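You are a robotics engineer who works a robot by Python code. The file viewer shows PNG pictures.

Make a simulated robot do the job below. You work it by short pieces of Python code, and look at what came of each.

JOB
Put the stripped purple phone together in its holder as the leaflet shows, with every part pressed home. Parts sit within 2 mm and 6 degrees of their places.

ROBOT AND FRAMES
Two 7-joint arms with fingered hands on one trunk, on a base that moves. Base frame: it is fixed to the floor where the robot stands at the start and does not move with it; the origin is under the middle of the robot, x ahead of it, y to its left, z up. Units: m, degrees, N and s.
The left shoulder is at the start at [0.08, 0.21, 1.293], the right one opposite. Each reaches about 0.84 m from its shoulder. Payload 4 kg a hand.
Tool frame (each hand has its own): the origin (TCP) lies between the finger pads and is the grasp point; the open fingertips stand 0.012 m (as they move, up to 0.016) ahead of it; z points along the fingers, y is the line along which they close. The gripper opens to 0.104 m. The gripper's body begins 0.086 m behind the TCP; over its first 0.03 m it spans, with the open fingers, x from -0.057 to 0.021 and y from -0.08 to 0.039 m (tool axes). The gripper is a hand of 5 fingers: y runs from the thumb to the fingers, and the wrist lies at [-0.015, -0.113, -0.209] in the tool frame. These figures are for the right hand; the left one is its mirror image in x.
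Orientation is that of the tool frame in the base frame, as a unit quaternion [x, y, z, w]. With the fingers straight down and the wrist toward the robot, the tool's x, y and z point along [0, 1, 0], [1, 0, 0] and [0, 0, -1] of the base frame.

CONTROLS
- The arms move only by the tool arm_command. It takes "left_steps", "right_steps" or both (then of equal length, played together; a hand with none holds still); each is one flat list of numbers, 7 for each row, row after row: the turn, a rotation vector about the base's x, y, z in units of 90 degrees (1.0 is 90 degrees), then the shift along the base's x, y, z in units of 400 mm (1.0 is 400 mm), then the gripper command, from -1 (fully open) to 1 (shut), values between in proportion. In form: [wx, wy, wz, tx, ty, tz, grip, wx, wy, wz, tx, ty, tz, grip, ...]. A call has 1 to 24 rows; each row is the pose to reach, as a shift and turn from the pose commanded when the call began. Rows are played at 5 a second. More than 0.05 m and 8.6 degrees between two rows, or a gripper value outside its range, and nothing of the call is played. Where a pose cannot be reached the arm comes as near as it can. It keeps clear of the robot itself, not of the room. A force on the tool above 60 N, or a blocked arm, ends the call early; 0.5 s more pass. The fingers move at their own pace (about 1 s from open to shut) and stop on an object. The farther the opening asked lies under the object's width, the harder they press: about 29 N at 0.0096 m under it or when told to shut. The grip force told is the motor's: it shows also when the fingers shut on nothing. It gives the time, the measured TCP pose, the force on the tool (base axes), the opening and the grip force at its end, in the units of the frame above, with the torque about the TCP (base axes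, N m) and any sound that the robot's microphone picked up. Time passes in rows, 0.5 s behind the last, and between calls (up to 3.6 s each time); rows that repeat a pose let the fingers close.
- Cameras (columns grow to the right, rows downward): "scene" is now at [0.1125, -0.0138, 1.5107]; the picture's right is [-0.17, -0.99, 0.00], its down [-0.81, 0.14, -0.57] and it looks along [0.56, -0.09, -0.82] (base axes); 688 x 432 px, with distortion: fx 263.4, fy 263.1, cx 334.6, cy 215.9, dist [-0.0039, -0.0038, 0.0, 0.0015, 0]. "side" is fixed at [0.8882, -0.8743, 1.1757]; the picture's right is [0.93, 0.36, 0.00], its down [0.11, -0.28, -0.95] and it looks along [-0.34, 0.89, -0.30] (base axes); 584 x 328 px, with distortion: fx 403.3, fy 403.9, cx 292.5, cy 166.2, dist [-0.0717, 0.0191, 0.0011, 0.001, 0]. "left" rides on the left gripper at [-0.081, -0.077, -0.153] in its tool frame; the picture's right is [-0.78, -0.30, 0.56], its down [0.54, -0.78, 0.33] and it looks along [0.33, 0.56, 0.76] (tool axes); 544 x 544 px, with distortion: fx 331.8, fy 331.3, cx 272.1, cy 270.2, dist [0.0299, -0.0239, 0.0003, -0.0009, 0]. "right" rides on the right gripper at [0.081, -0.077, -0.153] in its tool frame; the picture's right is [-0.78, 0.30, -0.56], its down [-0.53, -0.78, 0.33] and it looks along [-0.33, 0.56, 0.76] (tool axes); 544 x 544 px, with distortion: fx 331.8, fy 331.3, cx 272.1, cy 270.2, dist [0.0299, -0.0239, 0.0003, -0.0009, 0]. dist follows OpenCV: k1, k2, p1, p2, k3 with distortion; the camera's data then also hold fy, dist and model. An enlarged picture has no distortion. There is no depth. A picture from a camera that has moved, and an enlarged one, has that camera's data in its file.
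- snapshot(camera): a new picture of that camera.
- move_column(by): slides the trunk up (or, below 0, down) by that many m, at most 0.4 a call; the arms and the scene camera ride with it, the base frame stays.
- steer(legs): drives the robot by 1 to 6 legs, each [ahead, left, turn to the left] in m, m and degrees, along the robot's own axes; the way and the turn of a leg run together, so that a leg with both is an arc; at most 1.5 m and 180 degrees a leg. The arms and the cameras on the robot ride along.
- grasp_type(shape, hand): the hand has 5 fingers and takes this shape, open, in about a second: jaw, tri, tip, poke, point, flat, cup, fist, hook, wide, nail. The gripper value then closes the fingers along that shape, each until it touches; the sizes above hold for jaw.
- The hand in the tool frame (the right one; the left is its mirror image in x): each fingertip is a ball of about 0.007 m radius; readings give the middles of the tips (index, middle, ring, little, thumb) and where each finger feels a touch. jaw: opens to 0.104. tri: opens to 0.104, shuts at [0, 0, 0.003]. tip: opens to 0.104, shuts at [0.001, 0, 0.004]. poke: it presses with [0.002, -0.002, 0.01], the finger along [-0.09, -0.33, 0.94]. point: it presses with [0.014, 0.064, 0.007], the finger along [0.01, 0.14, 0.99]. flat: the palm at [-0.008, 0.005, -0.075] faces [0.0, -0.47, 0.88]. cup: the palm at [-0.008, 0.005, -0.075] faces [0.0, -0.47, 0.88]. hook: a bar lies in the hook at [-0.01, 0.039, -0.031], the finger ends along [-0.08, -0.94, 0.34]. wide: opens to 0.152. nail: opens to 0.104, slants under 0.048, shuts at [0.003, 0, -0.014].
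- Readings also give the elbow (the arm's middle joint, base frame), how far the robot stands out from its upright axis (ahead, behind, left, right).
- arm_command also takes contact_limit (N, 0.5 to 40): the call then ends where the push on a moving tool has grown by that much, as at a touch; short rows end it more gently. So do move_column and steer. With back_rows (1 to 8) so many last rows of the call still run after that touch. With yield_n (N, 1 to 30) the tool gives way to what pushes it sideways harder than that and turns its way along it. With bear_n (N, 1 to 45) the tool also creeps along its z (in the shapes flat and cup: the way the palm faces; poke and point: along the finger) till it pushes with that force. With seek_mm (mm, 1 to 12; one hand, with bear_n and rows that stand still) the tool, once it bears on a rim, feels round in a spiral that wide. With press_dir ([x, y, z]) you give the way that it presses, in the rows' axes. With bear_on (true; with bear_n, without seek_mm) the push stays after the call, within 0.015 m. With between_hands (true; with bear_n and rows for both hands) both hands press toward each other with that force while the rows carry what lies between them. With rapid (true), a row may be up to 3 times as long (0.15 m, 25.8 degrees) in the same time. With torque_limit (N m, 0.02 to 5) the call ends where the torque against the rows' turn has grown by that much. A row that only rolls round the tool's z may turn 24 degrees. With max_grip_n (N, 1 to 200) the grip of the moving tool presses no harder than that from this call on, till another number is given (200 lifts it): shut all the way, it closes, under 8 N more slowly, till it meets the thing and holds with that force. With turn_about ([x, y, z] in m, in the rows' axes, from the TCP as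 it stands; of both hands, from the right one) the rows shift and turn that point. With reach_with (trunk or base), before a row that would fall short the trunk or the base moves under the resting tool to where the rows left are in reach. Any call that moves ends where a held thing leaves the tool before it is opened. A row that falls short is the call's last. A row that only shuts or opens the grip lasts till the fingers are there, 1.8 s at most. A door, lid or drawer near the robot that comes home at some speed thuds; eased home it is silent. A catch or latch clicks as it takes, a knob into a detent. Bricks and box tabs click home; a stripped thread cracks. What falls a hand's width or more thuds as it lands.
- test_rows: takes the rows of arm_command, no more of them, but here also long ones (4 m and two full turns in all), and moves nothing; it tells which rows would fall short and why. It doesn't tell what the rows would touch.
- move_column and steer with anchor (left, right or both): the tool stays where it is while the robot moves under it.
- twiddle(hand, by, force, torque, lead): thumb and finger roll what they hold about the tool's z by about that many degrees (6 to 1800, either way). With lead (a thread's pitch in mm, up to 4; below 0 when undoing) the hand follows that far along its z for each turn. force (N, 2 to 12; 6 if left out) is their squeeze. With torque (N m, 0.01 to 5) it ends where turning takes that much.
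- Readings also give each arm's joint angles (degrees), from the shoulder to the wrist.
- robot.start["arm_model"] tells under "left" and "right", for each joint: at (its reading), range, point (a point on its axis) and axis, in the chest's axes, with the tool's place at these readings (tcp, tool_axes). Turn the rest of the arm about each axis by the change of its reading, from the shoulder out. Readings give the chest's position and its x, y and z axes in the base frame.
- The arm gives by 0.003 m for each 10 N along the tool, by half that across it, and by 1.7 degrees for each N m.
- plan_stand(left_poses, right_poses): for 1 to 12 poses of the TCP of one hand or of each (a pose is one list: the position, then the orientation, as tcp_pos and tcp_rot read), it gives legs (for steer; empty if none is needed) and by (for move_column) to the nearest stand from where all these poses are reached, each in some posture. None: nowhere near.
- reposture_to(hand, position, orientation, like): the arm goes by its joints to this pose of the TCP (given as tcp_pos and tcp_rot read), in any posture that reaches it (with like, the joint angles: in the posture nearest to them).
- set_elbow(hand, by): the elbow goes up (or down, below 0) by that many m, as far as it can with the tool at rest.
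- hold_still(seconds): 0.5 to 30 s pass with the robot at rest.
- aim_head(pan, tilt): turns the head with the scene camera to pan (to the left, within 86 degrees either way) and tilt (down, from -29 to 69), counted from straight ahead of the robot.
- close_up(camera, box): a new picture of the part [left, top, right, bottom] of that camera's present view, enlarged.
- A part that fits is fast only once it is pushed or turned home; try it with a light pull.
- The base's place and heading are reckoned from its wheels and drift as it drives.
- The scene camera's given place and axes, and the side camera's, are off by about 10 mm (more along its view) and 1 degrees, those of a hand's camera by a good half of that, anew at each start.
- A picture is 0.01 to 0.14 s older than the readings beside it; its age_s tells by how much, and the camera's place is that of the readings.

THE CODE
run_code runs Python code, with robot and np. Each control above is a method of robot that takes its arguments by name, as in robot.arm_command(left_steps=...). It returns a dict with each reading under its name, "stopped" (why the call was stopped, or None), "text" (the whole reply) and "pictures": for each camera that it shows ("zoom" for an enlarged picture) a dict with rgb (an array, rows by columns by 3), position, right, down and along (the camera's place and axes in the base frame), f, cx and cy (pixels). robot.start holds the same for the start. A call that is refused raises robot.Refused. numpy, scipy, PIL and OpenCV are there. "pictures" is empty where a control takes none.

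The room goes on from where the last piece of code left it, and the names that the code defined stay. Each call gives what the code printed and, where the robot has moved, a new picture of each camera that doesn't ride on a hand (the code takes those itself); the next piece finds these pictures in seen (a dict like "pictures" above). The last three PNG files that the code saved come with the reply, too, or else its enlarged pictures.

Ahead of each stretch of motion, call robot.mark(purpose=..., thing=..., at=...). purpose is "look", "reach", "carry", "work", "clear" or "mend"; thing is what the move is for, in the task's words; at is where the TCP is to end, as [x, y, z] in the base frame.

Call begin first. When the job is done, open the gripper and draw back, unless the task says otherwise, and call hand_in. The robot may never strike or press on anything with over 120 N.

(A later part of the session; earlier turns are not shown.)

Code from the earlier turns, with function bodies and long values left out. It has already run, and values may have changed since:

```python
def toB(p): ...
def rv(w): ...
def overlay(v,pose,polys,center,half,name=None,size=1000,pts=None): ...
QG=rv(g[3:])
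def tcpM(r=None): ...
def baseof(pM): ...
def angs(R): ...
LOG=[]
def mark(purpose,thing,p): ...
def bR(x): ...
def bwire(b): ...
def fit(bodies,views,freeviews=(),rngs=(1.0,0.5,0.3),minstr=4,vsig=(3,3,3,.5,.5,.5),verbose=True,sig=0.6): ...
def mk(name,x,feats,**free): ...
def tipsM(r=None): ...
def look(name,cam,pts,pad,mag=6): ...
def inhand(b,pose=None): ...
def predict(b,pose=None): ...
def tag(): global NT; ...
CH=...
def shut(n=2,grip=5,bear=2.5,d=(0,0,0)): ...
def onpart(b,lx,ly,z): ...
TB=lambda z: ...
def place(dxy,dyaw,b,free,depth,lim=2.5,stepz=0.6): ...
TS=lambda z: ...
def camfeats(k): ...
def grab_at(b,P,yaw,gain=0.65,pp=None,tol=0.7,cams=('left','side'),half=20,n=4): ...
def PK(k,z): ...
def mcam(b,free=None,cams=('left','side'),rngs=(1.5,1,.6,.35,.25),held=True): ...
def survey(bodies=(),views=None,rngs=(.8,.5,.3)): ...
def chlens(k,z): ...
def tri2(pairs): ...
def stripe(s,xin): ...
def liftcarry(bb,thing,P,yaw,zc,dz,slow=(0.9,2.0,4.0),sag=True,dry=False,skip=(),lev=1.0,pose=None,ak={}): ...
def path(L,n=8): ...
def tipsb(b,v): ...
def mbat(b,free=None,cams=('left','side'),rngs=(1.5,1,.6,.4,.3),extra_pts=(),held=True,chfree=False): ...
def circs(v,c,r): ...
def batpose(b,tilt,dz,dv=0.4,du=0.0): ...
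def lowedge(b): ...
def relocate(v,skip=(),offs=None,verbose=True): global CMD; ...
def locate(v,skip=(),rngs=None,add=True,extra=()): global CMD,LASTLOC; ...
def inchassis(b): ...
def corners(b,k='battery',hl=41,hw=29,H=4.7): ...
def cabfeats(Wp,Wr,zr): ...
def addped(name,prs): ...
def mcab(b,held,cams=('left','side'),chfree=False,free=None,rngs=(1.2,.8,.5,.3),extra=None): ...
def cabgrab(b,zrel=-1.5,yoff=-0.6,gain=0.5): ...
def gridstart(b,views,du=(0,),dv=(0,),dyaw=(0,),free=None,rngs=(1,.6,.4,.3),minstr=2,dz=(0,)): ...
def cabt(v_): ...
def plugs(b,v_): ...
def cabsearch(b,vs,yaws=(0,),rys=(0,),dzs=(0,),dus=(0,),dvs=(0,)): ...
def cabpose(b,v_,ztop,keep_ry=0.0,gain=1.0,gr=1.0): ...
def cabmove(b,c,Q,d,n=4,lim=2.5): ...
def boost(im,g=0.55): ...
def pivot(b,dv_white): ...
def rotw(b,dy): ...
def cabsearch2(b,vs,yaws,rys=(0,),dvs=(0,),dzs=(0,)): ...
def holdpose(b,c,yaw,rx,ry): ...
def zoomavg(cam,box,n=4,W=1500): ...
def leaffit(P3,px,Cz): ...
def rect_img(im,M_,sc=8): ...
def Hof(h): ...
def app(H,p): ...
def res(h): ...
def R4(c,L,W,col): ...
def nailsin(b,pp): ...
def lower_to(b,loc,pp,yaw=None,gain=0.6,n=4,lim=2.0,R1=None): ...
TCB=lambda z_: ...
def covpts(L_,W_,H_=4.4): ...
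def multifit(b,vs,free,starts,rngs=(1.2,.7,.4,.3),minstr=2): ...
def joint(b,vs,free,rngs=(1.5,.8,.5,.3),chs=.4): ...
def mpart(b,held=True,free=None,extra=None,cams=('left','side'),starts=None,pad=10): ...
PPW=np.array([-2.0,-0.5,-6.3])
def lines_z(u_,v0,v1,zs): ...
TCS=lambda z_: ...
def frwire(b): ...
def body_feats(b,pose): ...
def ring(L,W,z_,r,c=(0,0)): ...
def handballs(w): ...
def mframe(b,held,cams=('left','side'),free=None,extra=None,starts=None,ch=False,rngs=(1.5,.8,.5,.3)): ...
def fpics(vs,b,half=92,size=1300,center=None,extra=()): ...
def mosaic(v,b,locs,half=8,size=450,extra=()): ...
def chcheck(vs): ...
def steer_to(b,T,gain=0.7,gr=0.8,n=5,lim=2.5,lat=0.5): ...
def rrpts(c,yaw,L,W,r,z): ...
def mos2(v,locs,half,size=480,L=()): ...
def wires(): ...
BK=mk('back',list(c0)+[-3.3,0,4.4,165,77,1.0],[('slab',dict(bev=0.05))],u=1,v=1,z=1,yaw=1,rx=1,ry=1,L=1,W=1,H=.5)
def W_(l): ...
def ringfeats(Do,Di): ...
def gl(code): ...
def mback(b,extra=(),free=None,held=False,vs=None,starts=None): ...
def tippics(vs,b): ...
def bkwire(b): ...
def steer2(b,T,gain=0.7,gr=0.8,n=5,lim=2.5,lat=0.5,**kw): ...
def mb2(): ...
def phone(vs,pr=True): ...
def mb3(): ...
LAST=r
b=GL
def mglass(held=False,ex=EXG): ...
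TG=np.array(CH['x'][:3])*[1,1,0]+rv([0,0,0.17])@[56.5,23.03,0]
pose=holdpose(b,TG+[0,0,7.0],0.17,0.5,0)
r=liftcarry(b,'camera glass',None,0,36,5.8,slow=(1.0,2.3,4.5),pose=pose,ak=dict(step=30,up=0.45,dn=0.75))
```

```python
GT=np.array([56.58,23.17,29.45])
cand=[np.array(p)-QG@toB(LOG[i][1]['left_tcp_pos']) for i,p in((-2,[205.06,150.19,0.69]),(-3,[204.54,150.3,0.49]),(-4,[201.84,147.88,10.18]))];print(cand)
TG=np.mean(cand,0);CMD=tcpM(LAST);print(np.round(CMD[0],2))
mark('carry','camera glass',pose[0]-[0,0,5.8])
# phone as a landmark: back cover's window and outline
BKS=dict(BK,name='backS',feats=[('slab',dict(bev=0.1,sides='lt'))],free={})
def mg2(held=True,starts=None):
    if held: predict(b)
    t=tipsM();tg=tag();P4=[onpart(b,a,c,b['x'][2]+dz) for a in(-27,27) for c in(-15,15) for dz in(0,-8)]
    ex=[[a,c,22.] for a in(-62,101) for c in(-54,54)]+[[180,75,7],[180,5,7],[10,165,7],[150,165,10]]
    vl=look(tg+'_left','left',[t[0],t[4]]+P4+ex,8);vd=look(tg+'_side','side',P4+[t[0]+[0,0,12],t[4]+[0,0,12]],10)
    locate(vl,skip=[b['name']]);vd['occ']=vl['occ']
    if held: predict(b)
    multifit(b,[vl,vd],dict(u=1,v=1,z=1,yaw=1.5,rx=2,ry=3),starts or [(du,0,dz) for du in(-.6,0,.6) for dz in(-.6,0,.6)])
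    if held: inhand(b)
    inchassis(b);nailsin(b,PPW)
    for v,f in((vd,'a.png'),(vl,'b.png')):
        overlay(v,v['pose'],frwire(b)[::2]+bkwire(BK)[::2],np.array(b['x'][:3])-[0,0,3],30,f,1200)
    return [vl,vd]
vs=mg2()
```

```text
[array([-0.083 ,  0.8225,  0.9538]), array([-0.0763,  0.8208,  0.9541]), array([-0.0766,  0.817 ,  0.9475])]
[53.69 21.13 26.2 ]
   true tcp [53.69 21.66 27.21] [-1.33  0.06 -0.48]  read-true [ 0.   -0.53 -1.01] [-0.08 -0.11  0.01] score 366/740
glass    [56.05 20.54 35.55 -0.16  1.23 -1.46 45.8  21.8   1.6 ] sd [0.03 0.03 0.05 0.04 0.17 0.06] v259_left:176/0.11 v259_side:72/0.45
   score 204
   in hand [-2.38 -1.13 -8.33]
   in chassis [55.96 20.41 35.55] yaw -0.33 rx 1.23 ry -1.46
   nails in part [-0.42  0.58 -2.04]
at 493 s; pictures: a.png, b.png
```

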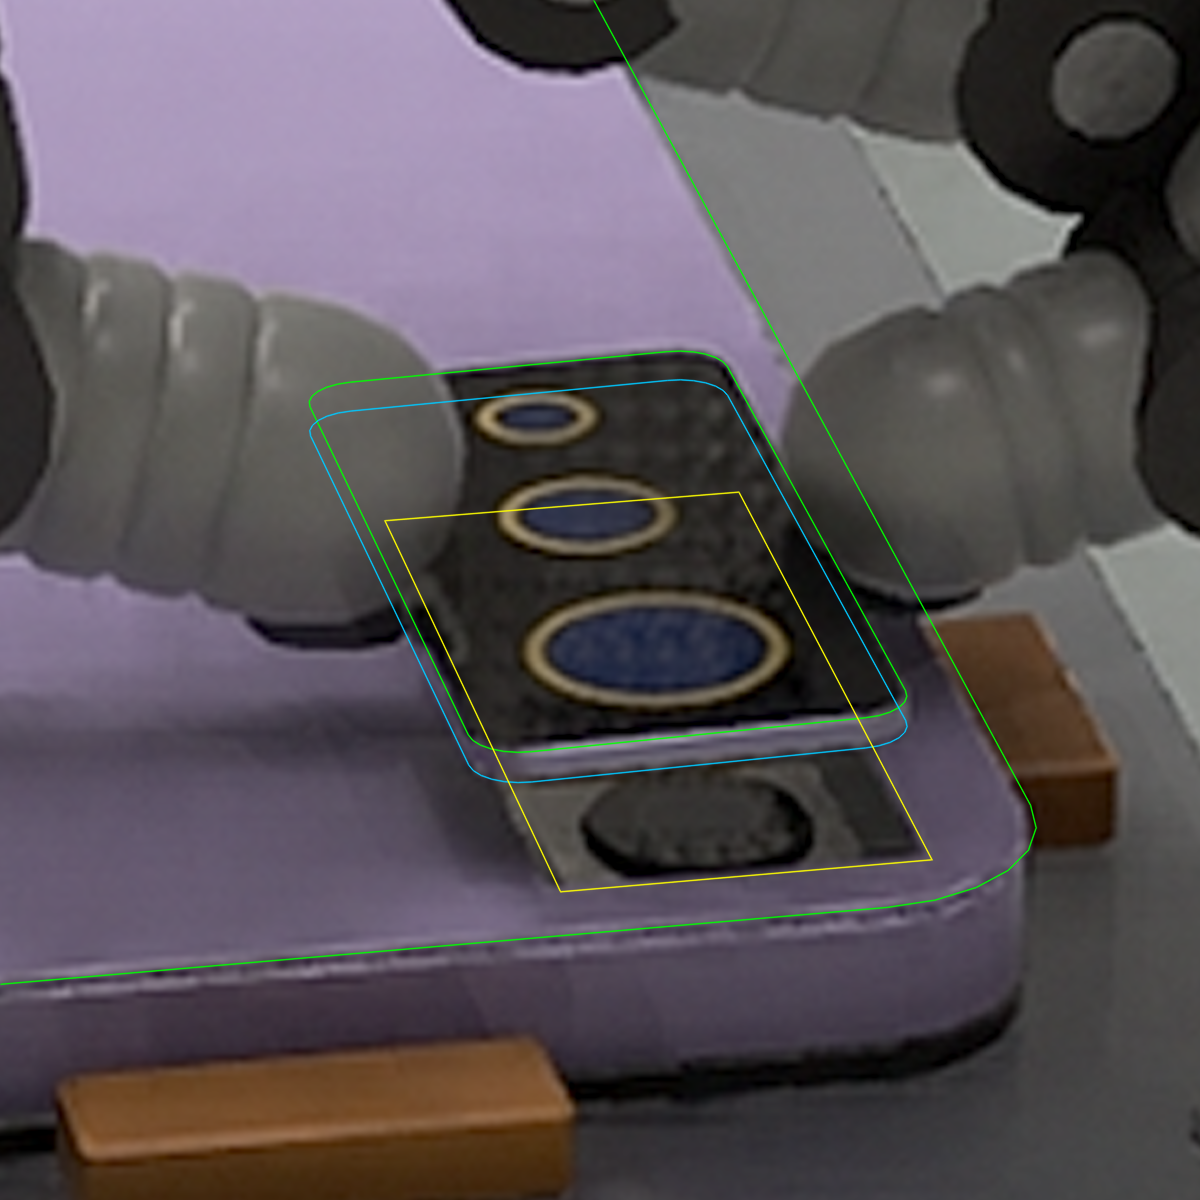

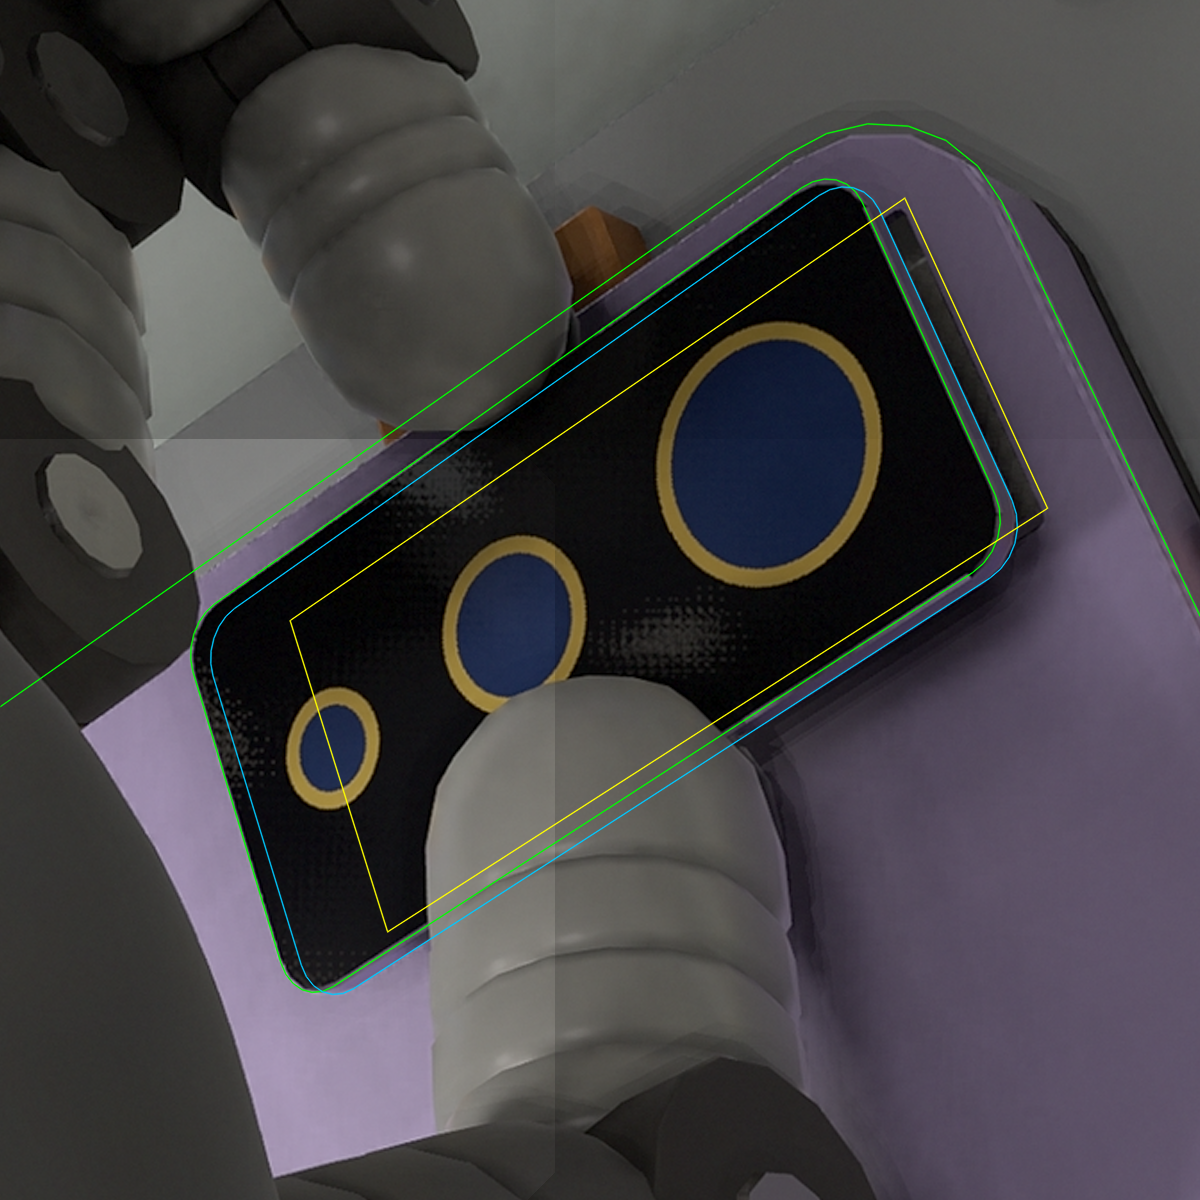

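```python
PH=mk('phone',[0.15,-0.3,27.85,0.0,0,0,165,77,7.6],[('slab',dict(bev=0.12,step=2))],u=.6,v=.6,yaw=.4)
def phone2(vs):
    vd2=look(tag()+'_side','side',[[a,c,z] for a in(-86,86) for c in(-42,42) for z in(18,30)],6);vd2['occ']=vs[0]['occ']
    best=None;x0=list(PH['x'])
    for dv in(-.3,0,.3):
        for dy in(-.2,0,.2):
            PH['x']=list(np.array(x0)+[0,dv,0,dy,0,0,0,0,0]);s=fit([PH],[vs[0],vd2],rngs=(.7,.4,.3),minstr=2,verbose=False);sc=np.sum(np.exp(-(s.fun/0.7)**2))
            if best is None or sc>best[0]: best=(sc,list(PH['x']))
    PH['x']=best[1];fit([PH],[vs[0],vd2],rngs=(.3,),minstr=2)
    x=PH['x'];CH['x'][0],CH['x'][1],CH['x'][3]=x[0],x[1],x[3];BK['x'][:6]=[x[0],x[1],27.85,x[3],0,0]
    g=np.array(x[:3])+rv([0,0,x[3]])@[56.5,23.03,1.6];print('   glass place',np.round(g,2));return g,vd2
GT,vd2=phone2(vs);inchassis(b)
overlay(vd2,vd2['pose'],frwire(PH)[::2]+bkwire(BK)[2:],[10,0,25],62,'a.png',1400)
overlay(vs[0],vs[0]['pose'],frwire(PH)[::2]+bkwire(BK)[2:]+frwire(b)[::2],[55,0,28],55,'b.png',1400)
```

```text
phone    [ -0.14  -0.46  27.85  -0.06   0.     0.   165.    77.     7.6 ] sd [0.01 0.01 0.01] v259_left:59/0.21 v260_side:104/0.37
   glass place [56.38 22.51 29.45]
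   in chassis [56.17 21.06 35.55] yaw -0.10 rx 1.23 ry -1.46
at 493 s; pictures: a.png, b.png
```

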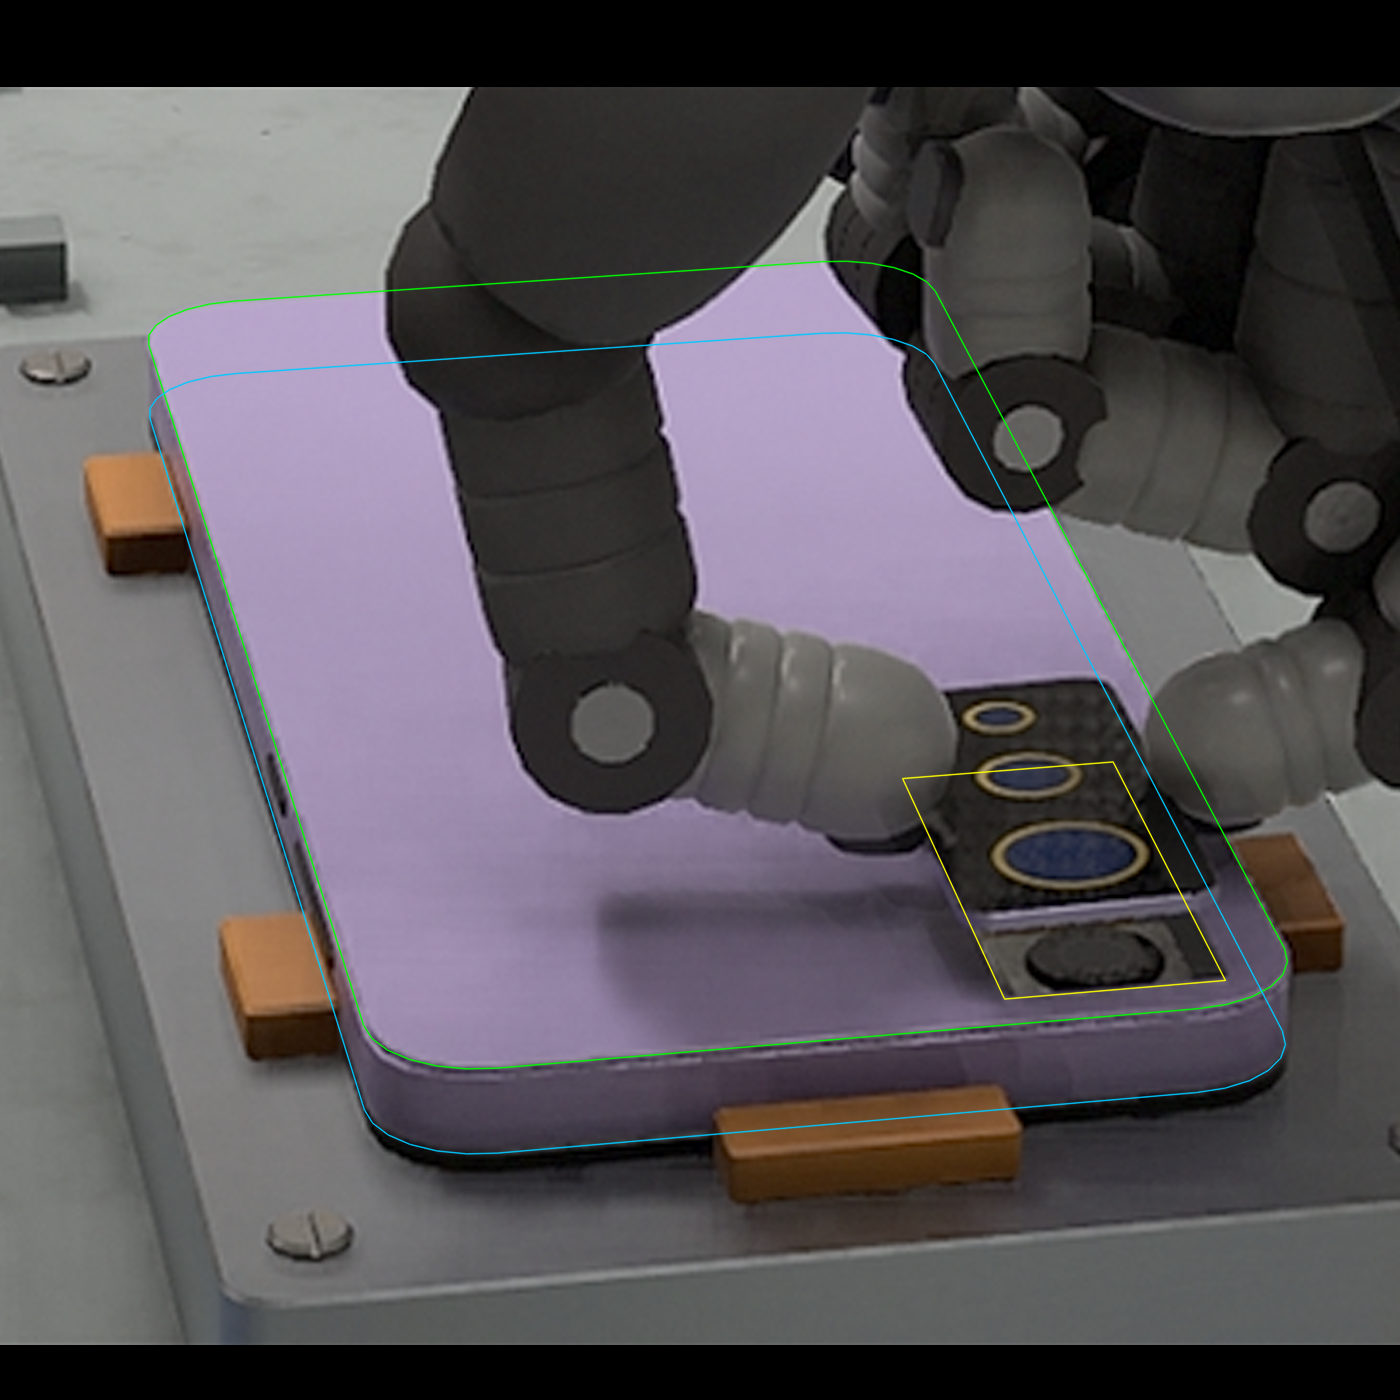

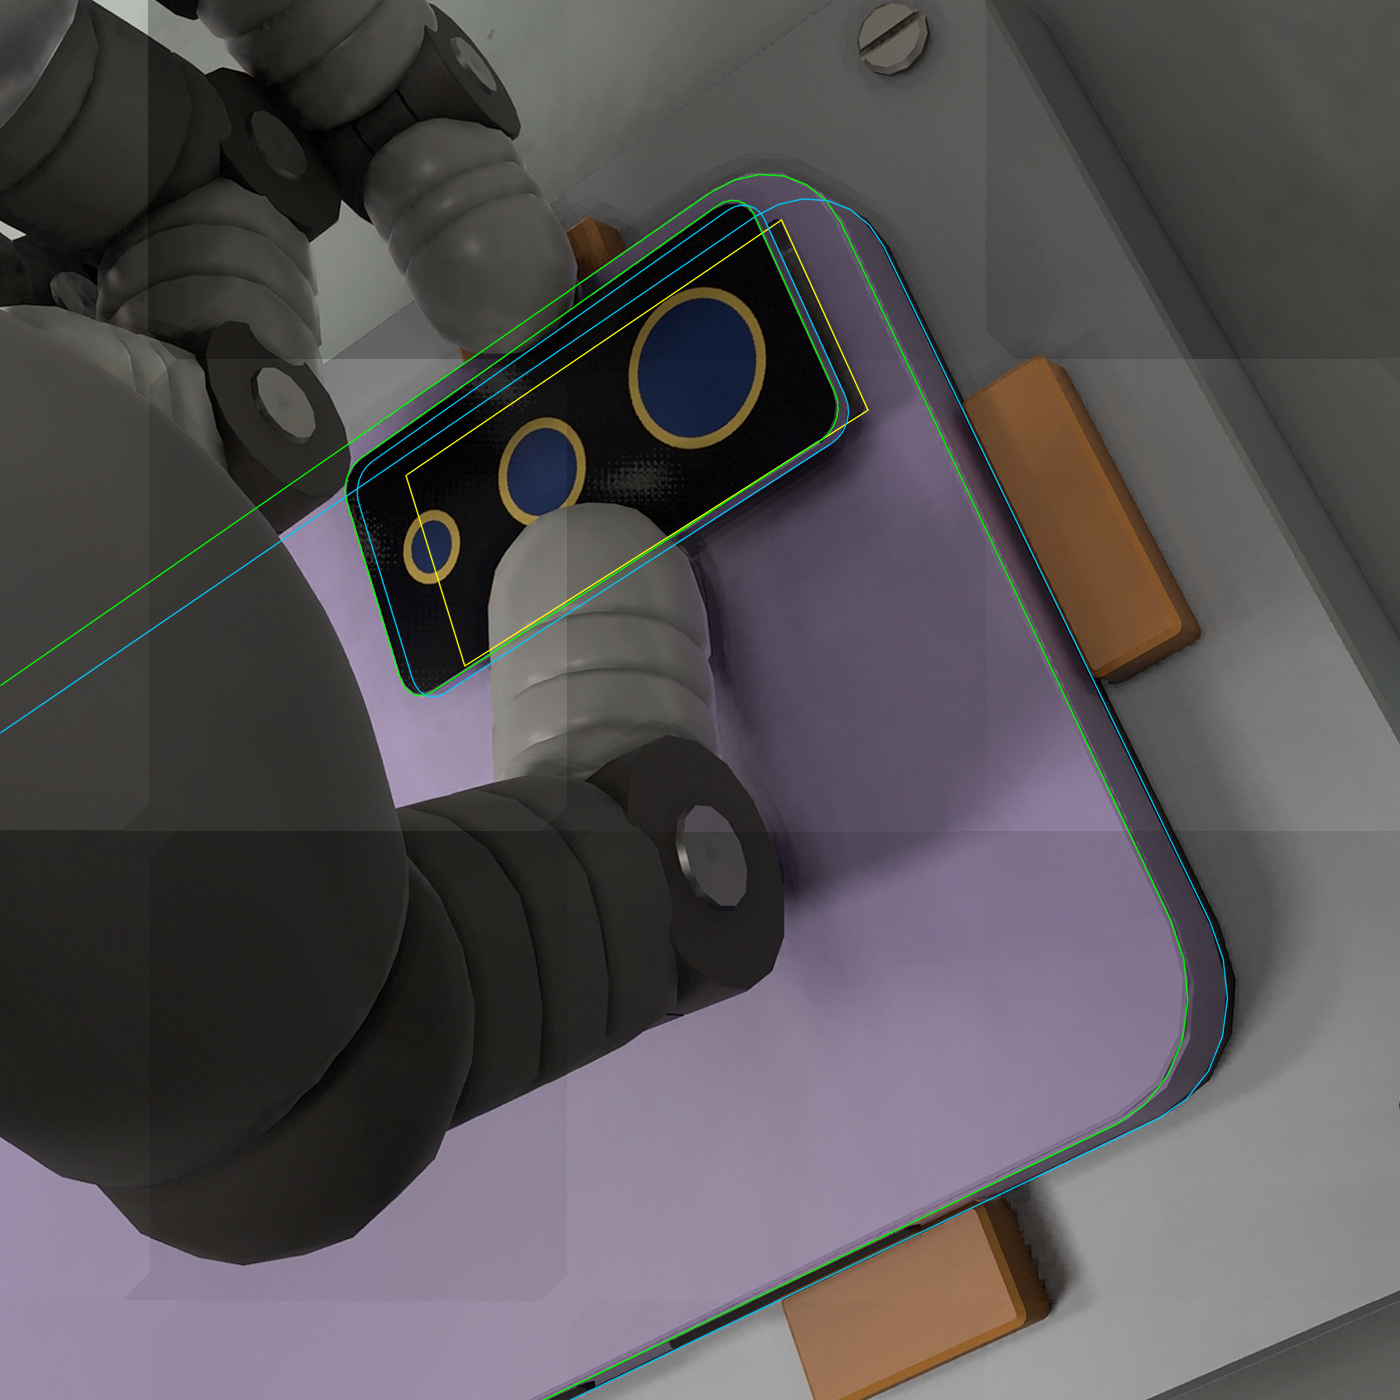

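```python
r=steer2(b,[GT[0],GT[1],32.2,-0.06,0.5,0],gain=0.7,gr=0.85,n=4,lim=2.0,lat=0.6)
vs=mg2();GT,vd2=phone2(vs);inchassis(b)
```

```text
cmd [ 0.23  1.38 -3.35] [-0.62  1.24  0.1 ]
t=494.5 stop: None | tcp [51.59 24.1  22.9 ] ang [-1.42  0.94 -1.28] F [ 0.1 -0.6  0. ] w 14.7 gf 4.8 idx [ -2.8  13.5 -14.2] th [ -2.5 -16.9 -14.9]
   > left_touch: [[-0.0012, 0.0099, -0.0096], -, -, -, [-0.005, -0.0119, -0.0078]]
   > left joints allow a turn about the tool's z of: [230.0, -170.0]
    err [-2.15  1.16 -1.01] [-0.16 -0.34 -0.19]
   true tcp [53.43 24.45 23.84] [-1.31  1.05 -1.3 ]  read-true [-1.85 -0.35 -0.94] [-0.11 -0.11  0.02] score 374/721
glass    [56.   23.35 32.25 -0.31  0.77 -0.53 45.8  21.8   1.6 ] sd [0.03 0.03 0.05 0.04 0.17 0.06] v261_left:176/0.09 v261_side:77/0.54
   score 204
   in hand [-2.43 -1.23 -8.42]
   in chassis [56.11 23.87 32.25] yaw -0.24 rx 0.77 ry -0.53
   nails in part [-0.48  0.66 -2.14]
phone    [ -0.15  -0.41  27.85  -0.06   0.     0.   165.    77.     7.6 ] sd [0.01 0.01 0.01] v261_left:60/0.22 v262_side:102/0.37
   glass place [56.38 22.56 29.45]
   in chassis [56.12 23.83 32.25] yaw -0.25 rx 0.77 ry -0.53
at 495 s; pictures: scene, side, a.png, b.png
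```

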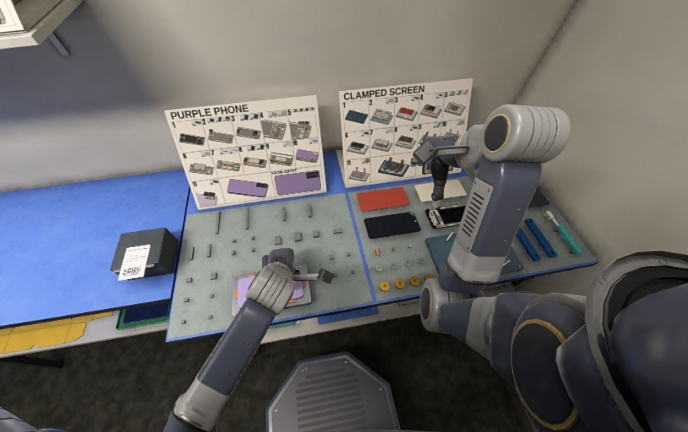

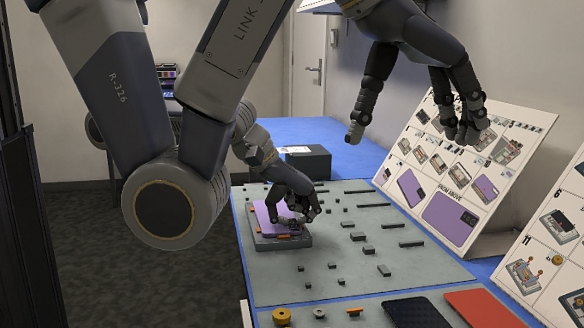

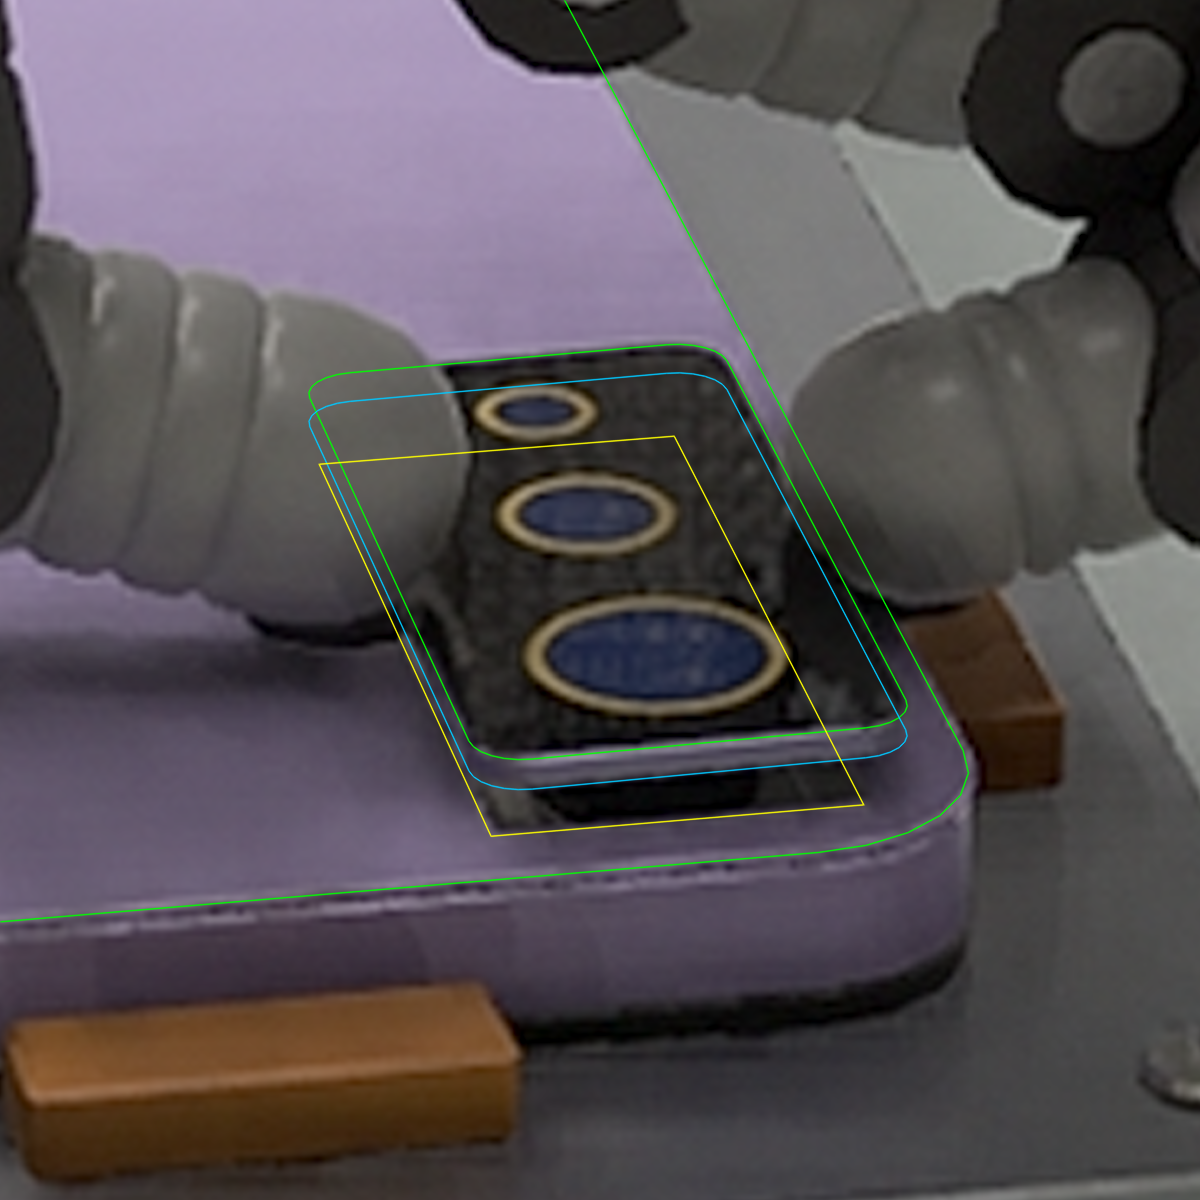

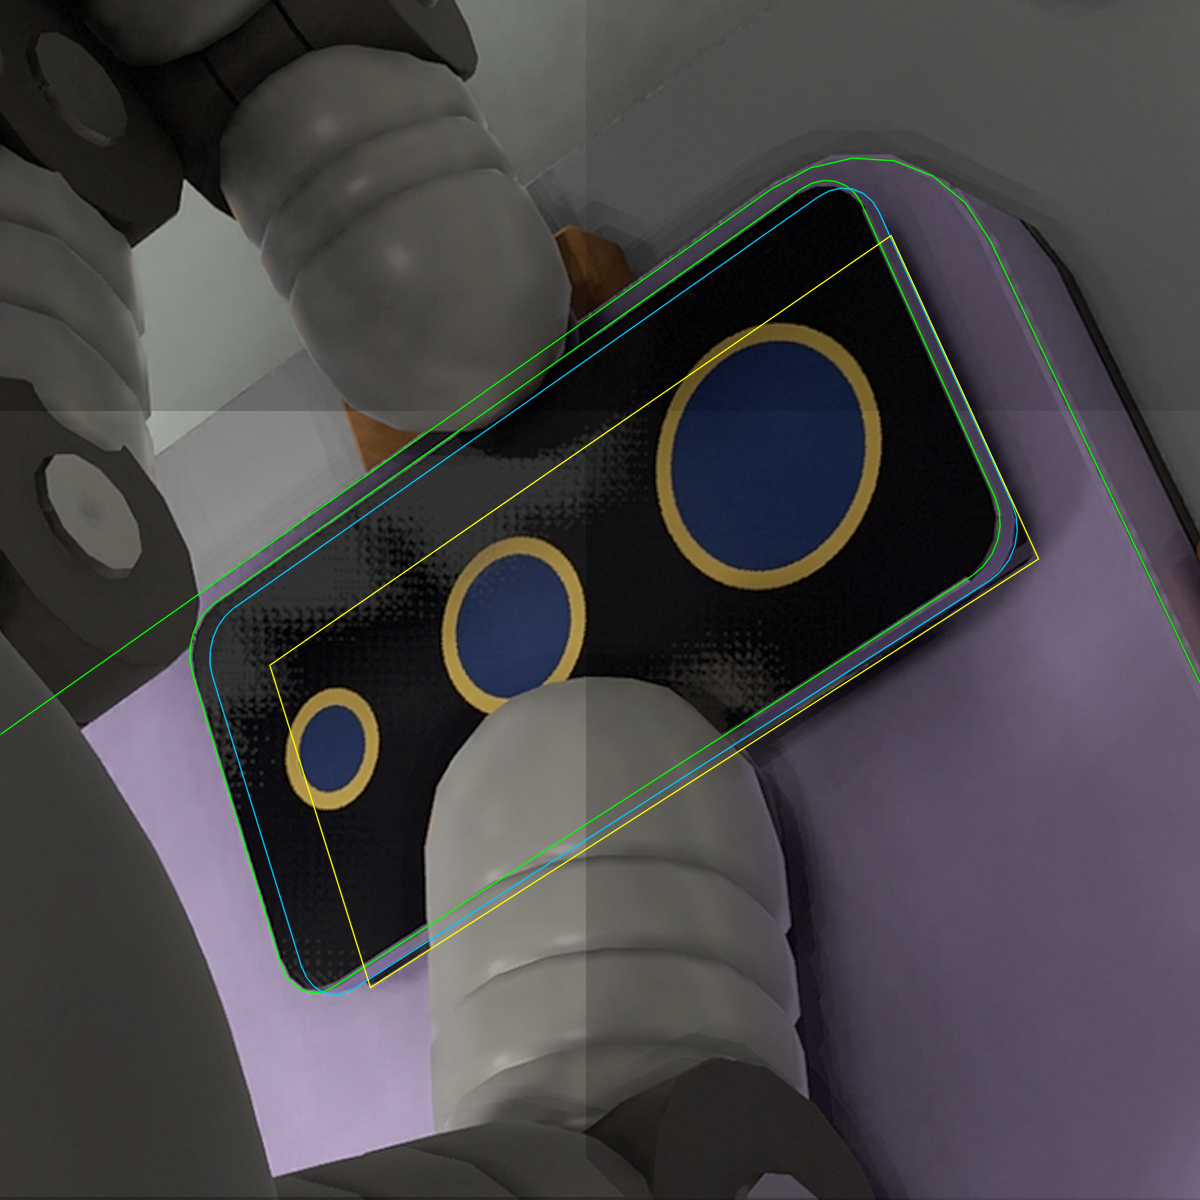

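```python
r=place(np.array([0.4,-0.55]),0.25,b,0.9,1.6,lim=2.0,stepz=0.5)
vs=mg2();GT,vd2=phone2(vs);inchassis(b)
```

```text
cmd [ 0.4  -0.55] 0.25
t=495.4 stop: stopped in row 2 (left hand): the force on the tool changed by as much as was asked; the commanded pose now lies on the row's line, as far along as the tool got | tcp [53.45 24.18 24.1 ] ang [-1.42  0.94 -1.28] F [0.  0.4 0. ] w 11.2 gf 4.6 idx [ -3.7   9.3 -14.8] th [ -2.6 -11.3 -15.6]
   > left joints allow a turn about the tool's z of: [230.0, -170.0]
   > stopped in row 2 (left hand): the force on the tool changed by as much as was asked; the commanded pose now lies on the row's line, as far along as the tool got
    err [-0.38  0.29  2.66] [ 0.02 -0.11 -0.36]
   true tcp [53.29 25.04 24.26] [-1.32  1.05 -1.28]  read-true [ 0.16 -0.86 -0.16] [-0.1  -0.11 -0.  ] score 373/726
glass    [55.22 23.4  33.29 -2.05 -2.22 -0.89 45.8  21.8   1.6 ] sd [0.11 0.14 0.18 0.26 1.37 0.24] v263_left:11/0.19 v263_side:8/0.36
   score 15
   in hand [-1.8  -1.8  -9.03]
   in chassis [55.34 23.87 33.29] yaw -1.99 rx -2.22 ry -0.89
   nails in part [ 0.09  1.35 -2.71]
phone    [ -0.15  -0.34  27.85  -0.09   0.     0.   165.    77.     7.6 ] sd [0.01 0.01 0.01] v263_left:64/0.25 v264_side:106/0.30
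   glass place [56.39 22.6  29.45]
   in chassis [55.33 23.83 33.29] yaw -1.96 rx -2.22 ry -0.89
at 496 s; pictures: scene, side, a.png, b.png
```

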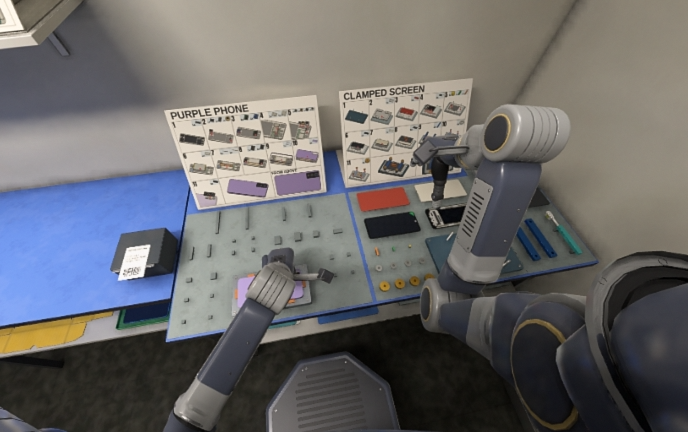

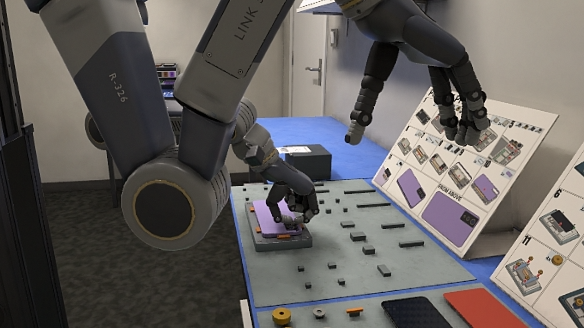

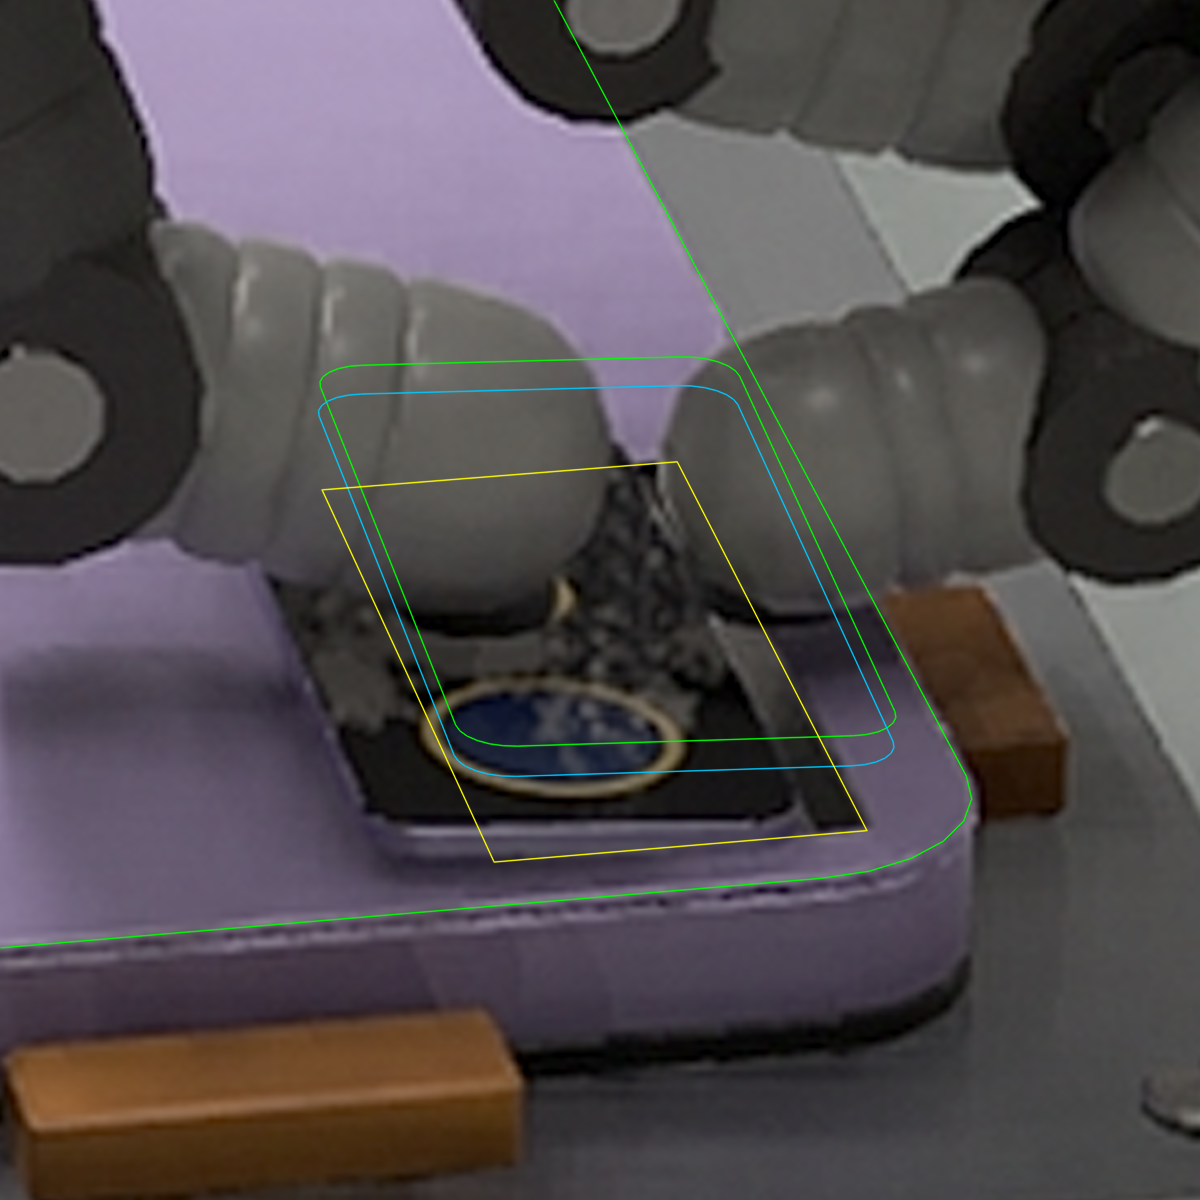

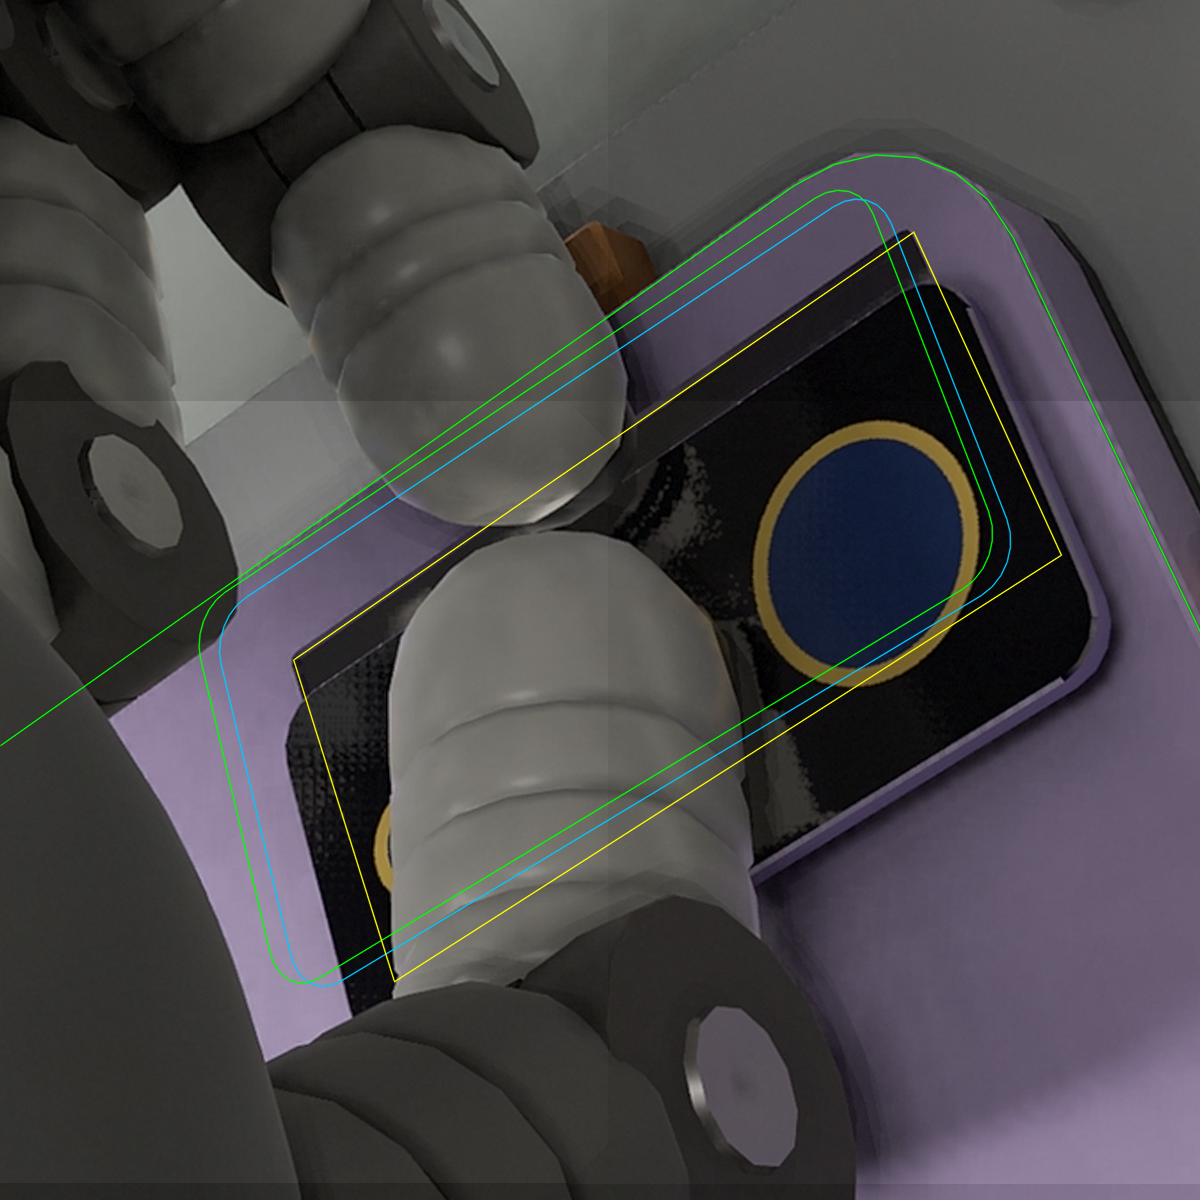

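```python
vl,vd=vs
b.pop('hold',None)
overlay(vd,vd['pose'],[],np.array([55.22,23.4,30.29]),30,None,1200);overlay(vl,vl['pose'],[],np.array([55.22,23.4,30.29]),30,None,1200)
X,e=tri2([(vd,(552,736)),(vl,(866,553))]);print(X,e)
b['x'][:6]=list(X-[13,0,0])+[0,-4,0]
b['feats']=b['feats'][:6]+[('top',dict(pol=-1,mar=3.5,step=1,sides='lt'))]
multifit(b,vs,dict(u=1,v=1,z=1,yaw=2,rx=4,ry=3),[(0,0,0,dy,drx,0) for dy in(-2,-1,0,1,2) for drx in(-2,0,2)],rngs=(1.2,.7,.4,.3))
inchassis(b)
for v,f in((vd,'a.png'),(vl,'b.png')):
    overlay(v,v['pose'],frwire(b)[::2]+bkwire(BK)[::2]+bwire(b)[2:],np.array(b['x'][:3]),30,f,1200)
x=np.array(b['x'])
for a in(-22.9,22.9):
    for c in(-10.9,10.9): print(np.round(x[:3]+bR(x)@[a,c,0],2),np.round(x[:3]+bR(x)@[a,c,-1.6],2))
print(np.round(vl['tips'][[0,4]],1))
```

```text
[69.6062 17.7699 30.1784] [np.float64(0.09552652267676819), np.float64(0.09552652267678438)]
glass    [56.44 17.93 29.95 -0.25 -4.37 -0.2  45.8  21.8   1.6 ] sd [0.03 0.03 0.06 0.06 0.12 0.06] v263_left:113/0.22 v263_side:64/0.28
   score 125
   in chassis [56.56 18.36 29.95] yaw -0.17 rx -4.37 ry -0.20
[33.49  7.15 30.7 ] [33.5   7.03 29.11]
[33.59 28.89 29.04] [33.59 28.77 27.44]
[79.29  6.96 30.86] [79.29  6.84 29.26]
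[79.39 28.7  29.2 ] [79.39 28.58 27.6 ]
[[57.5 34.6 38.8]
 [55.9 14.  40.1]]
at 496 s; pictures: a.png, b.png
```

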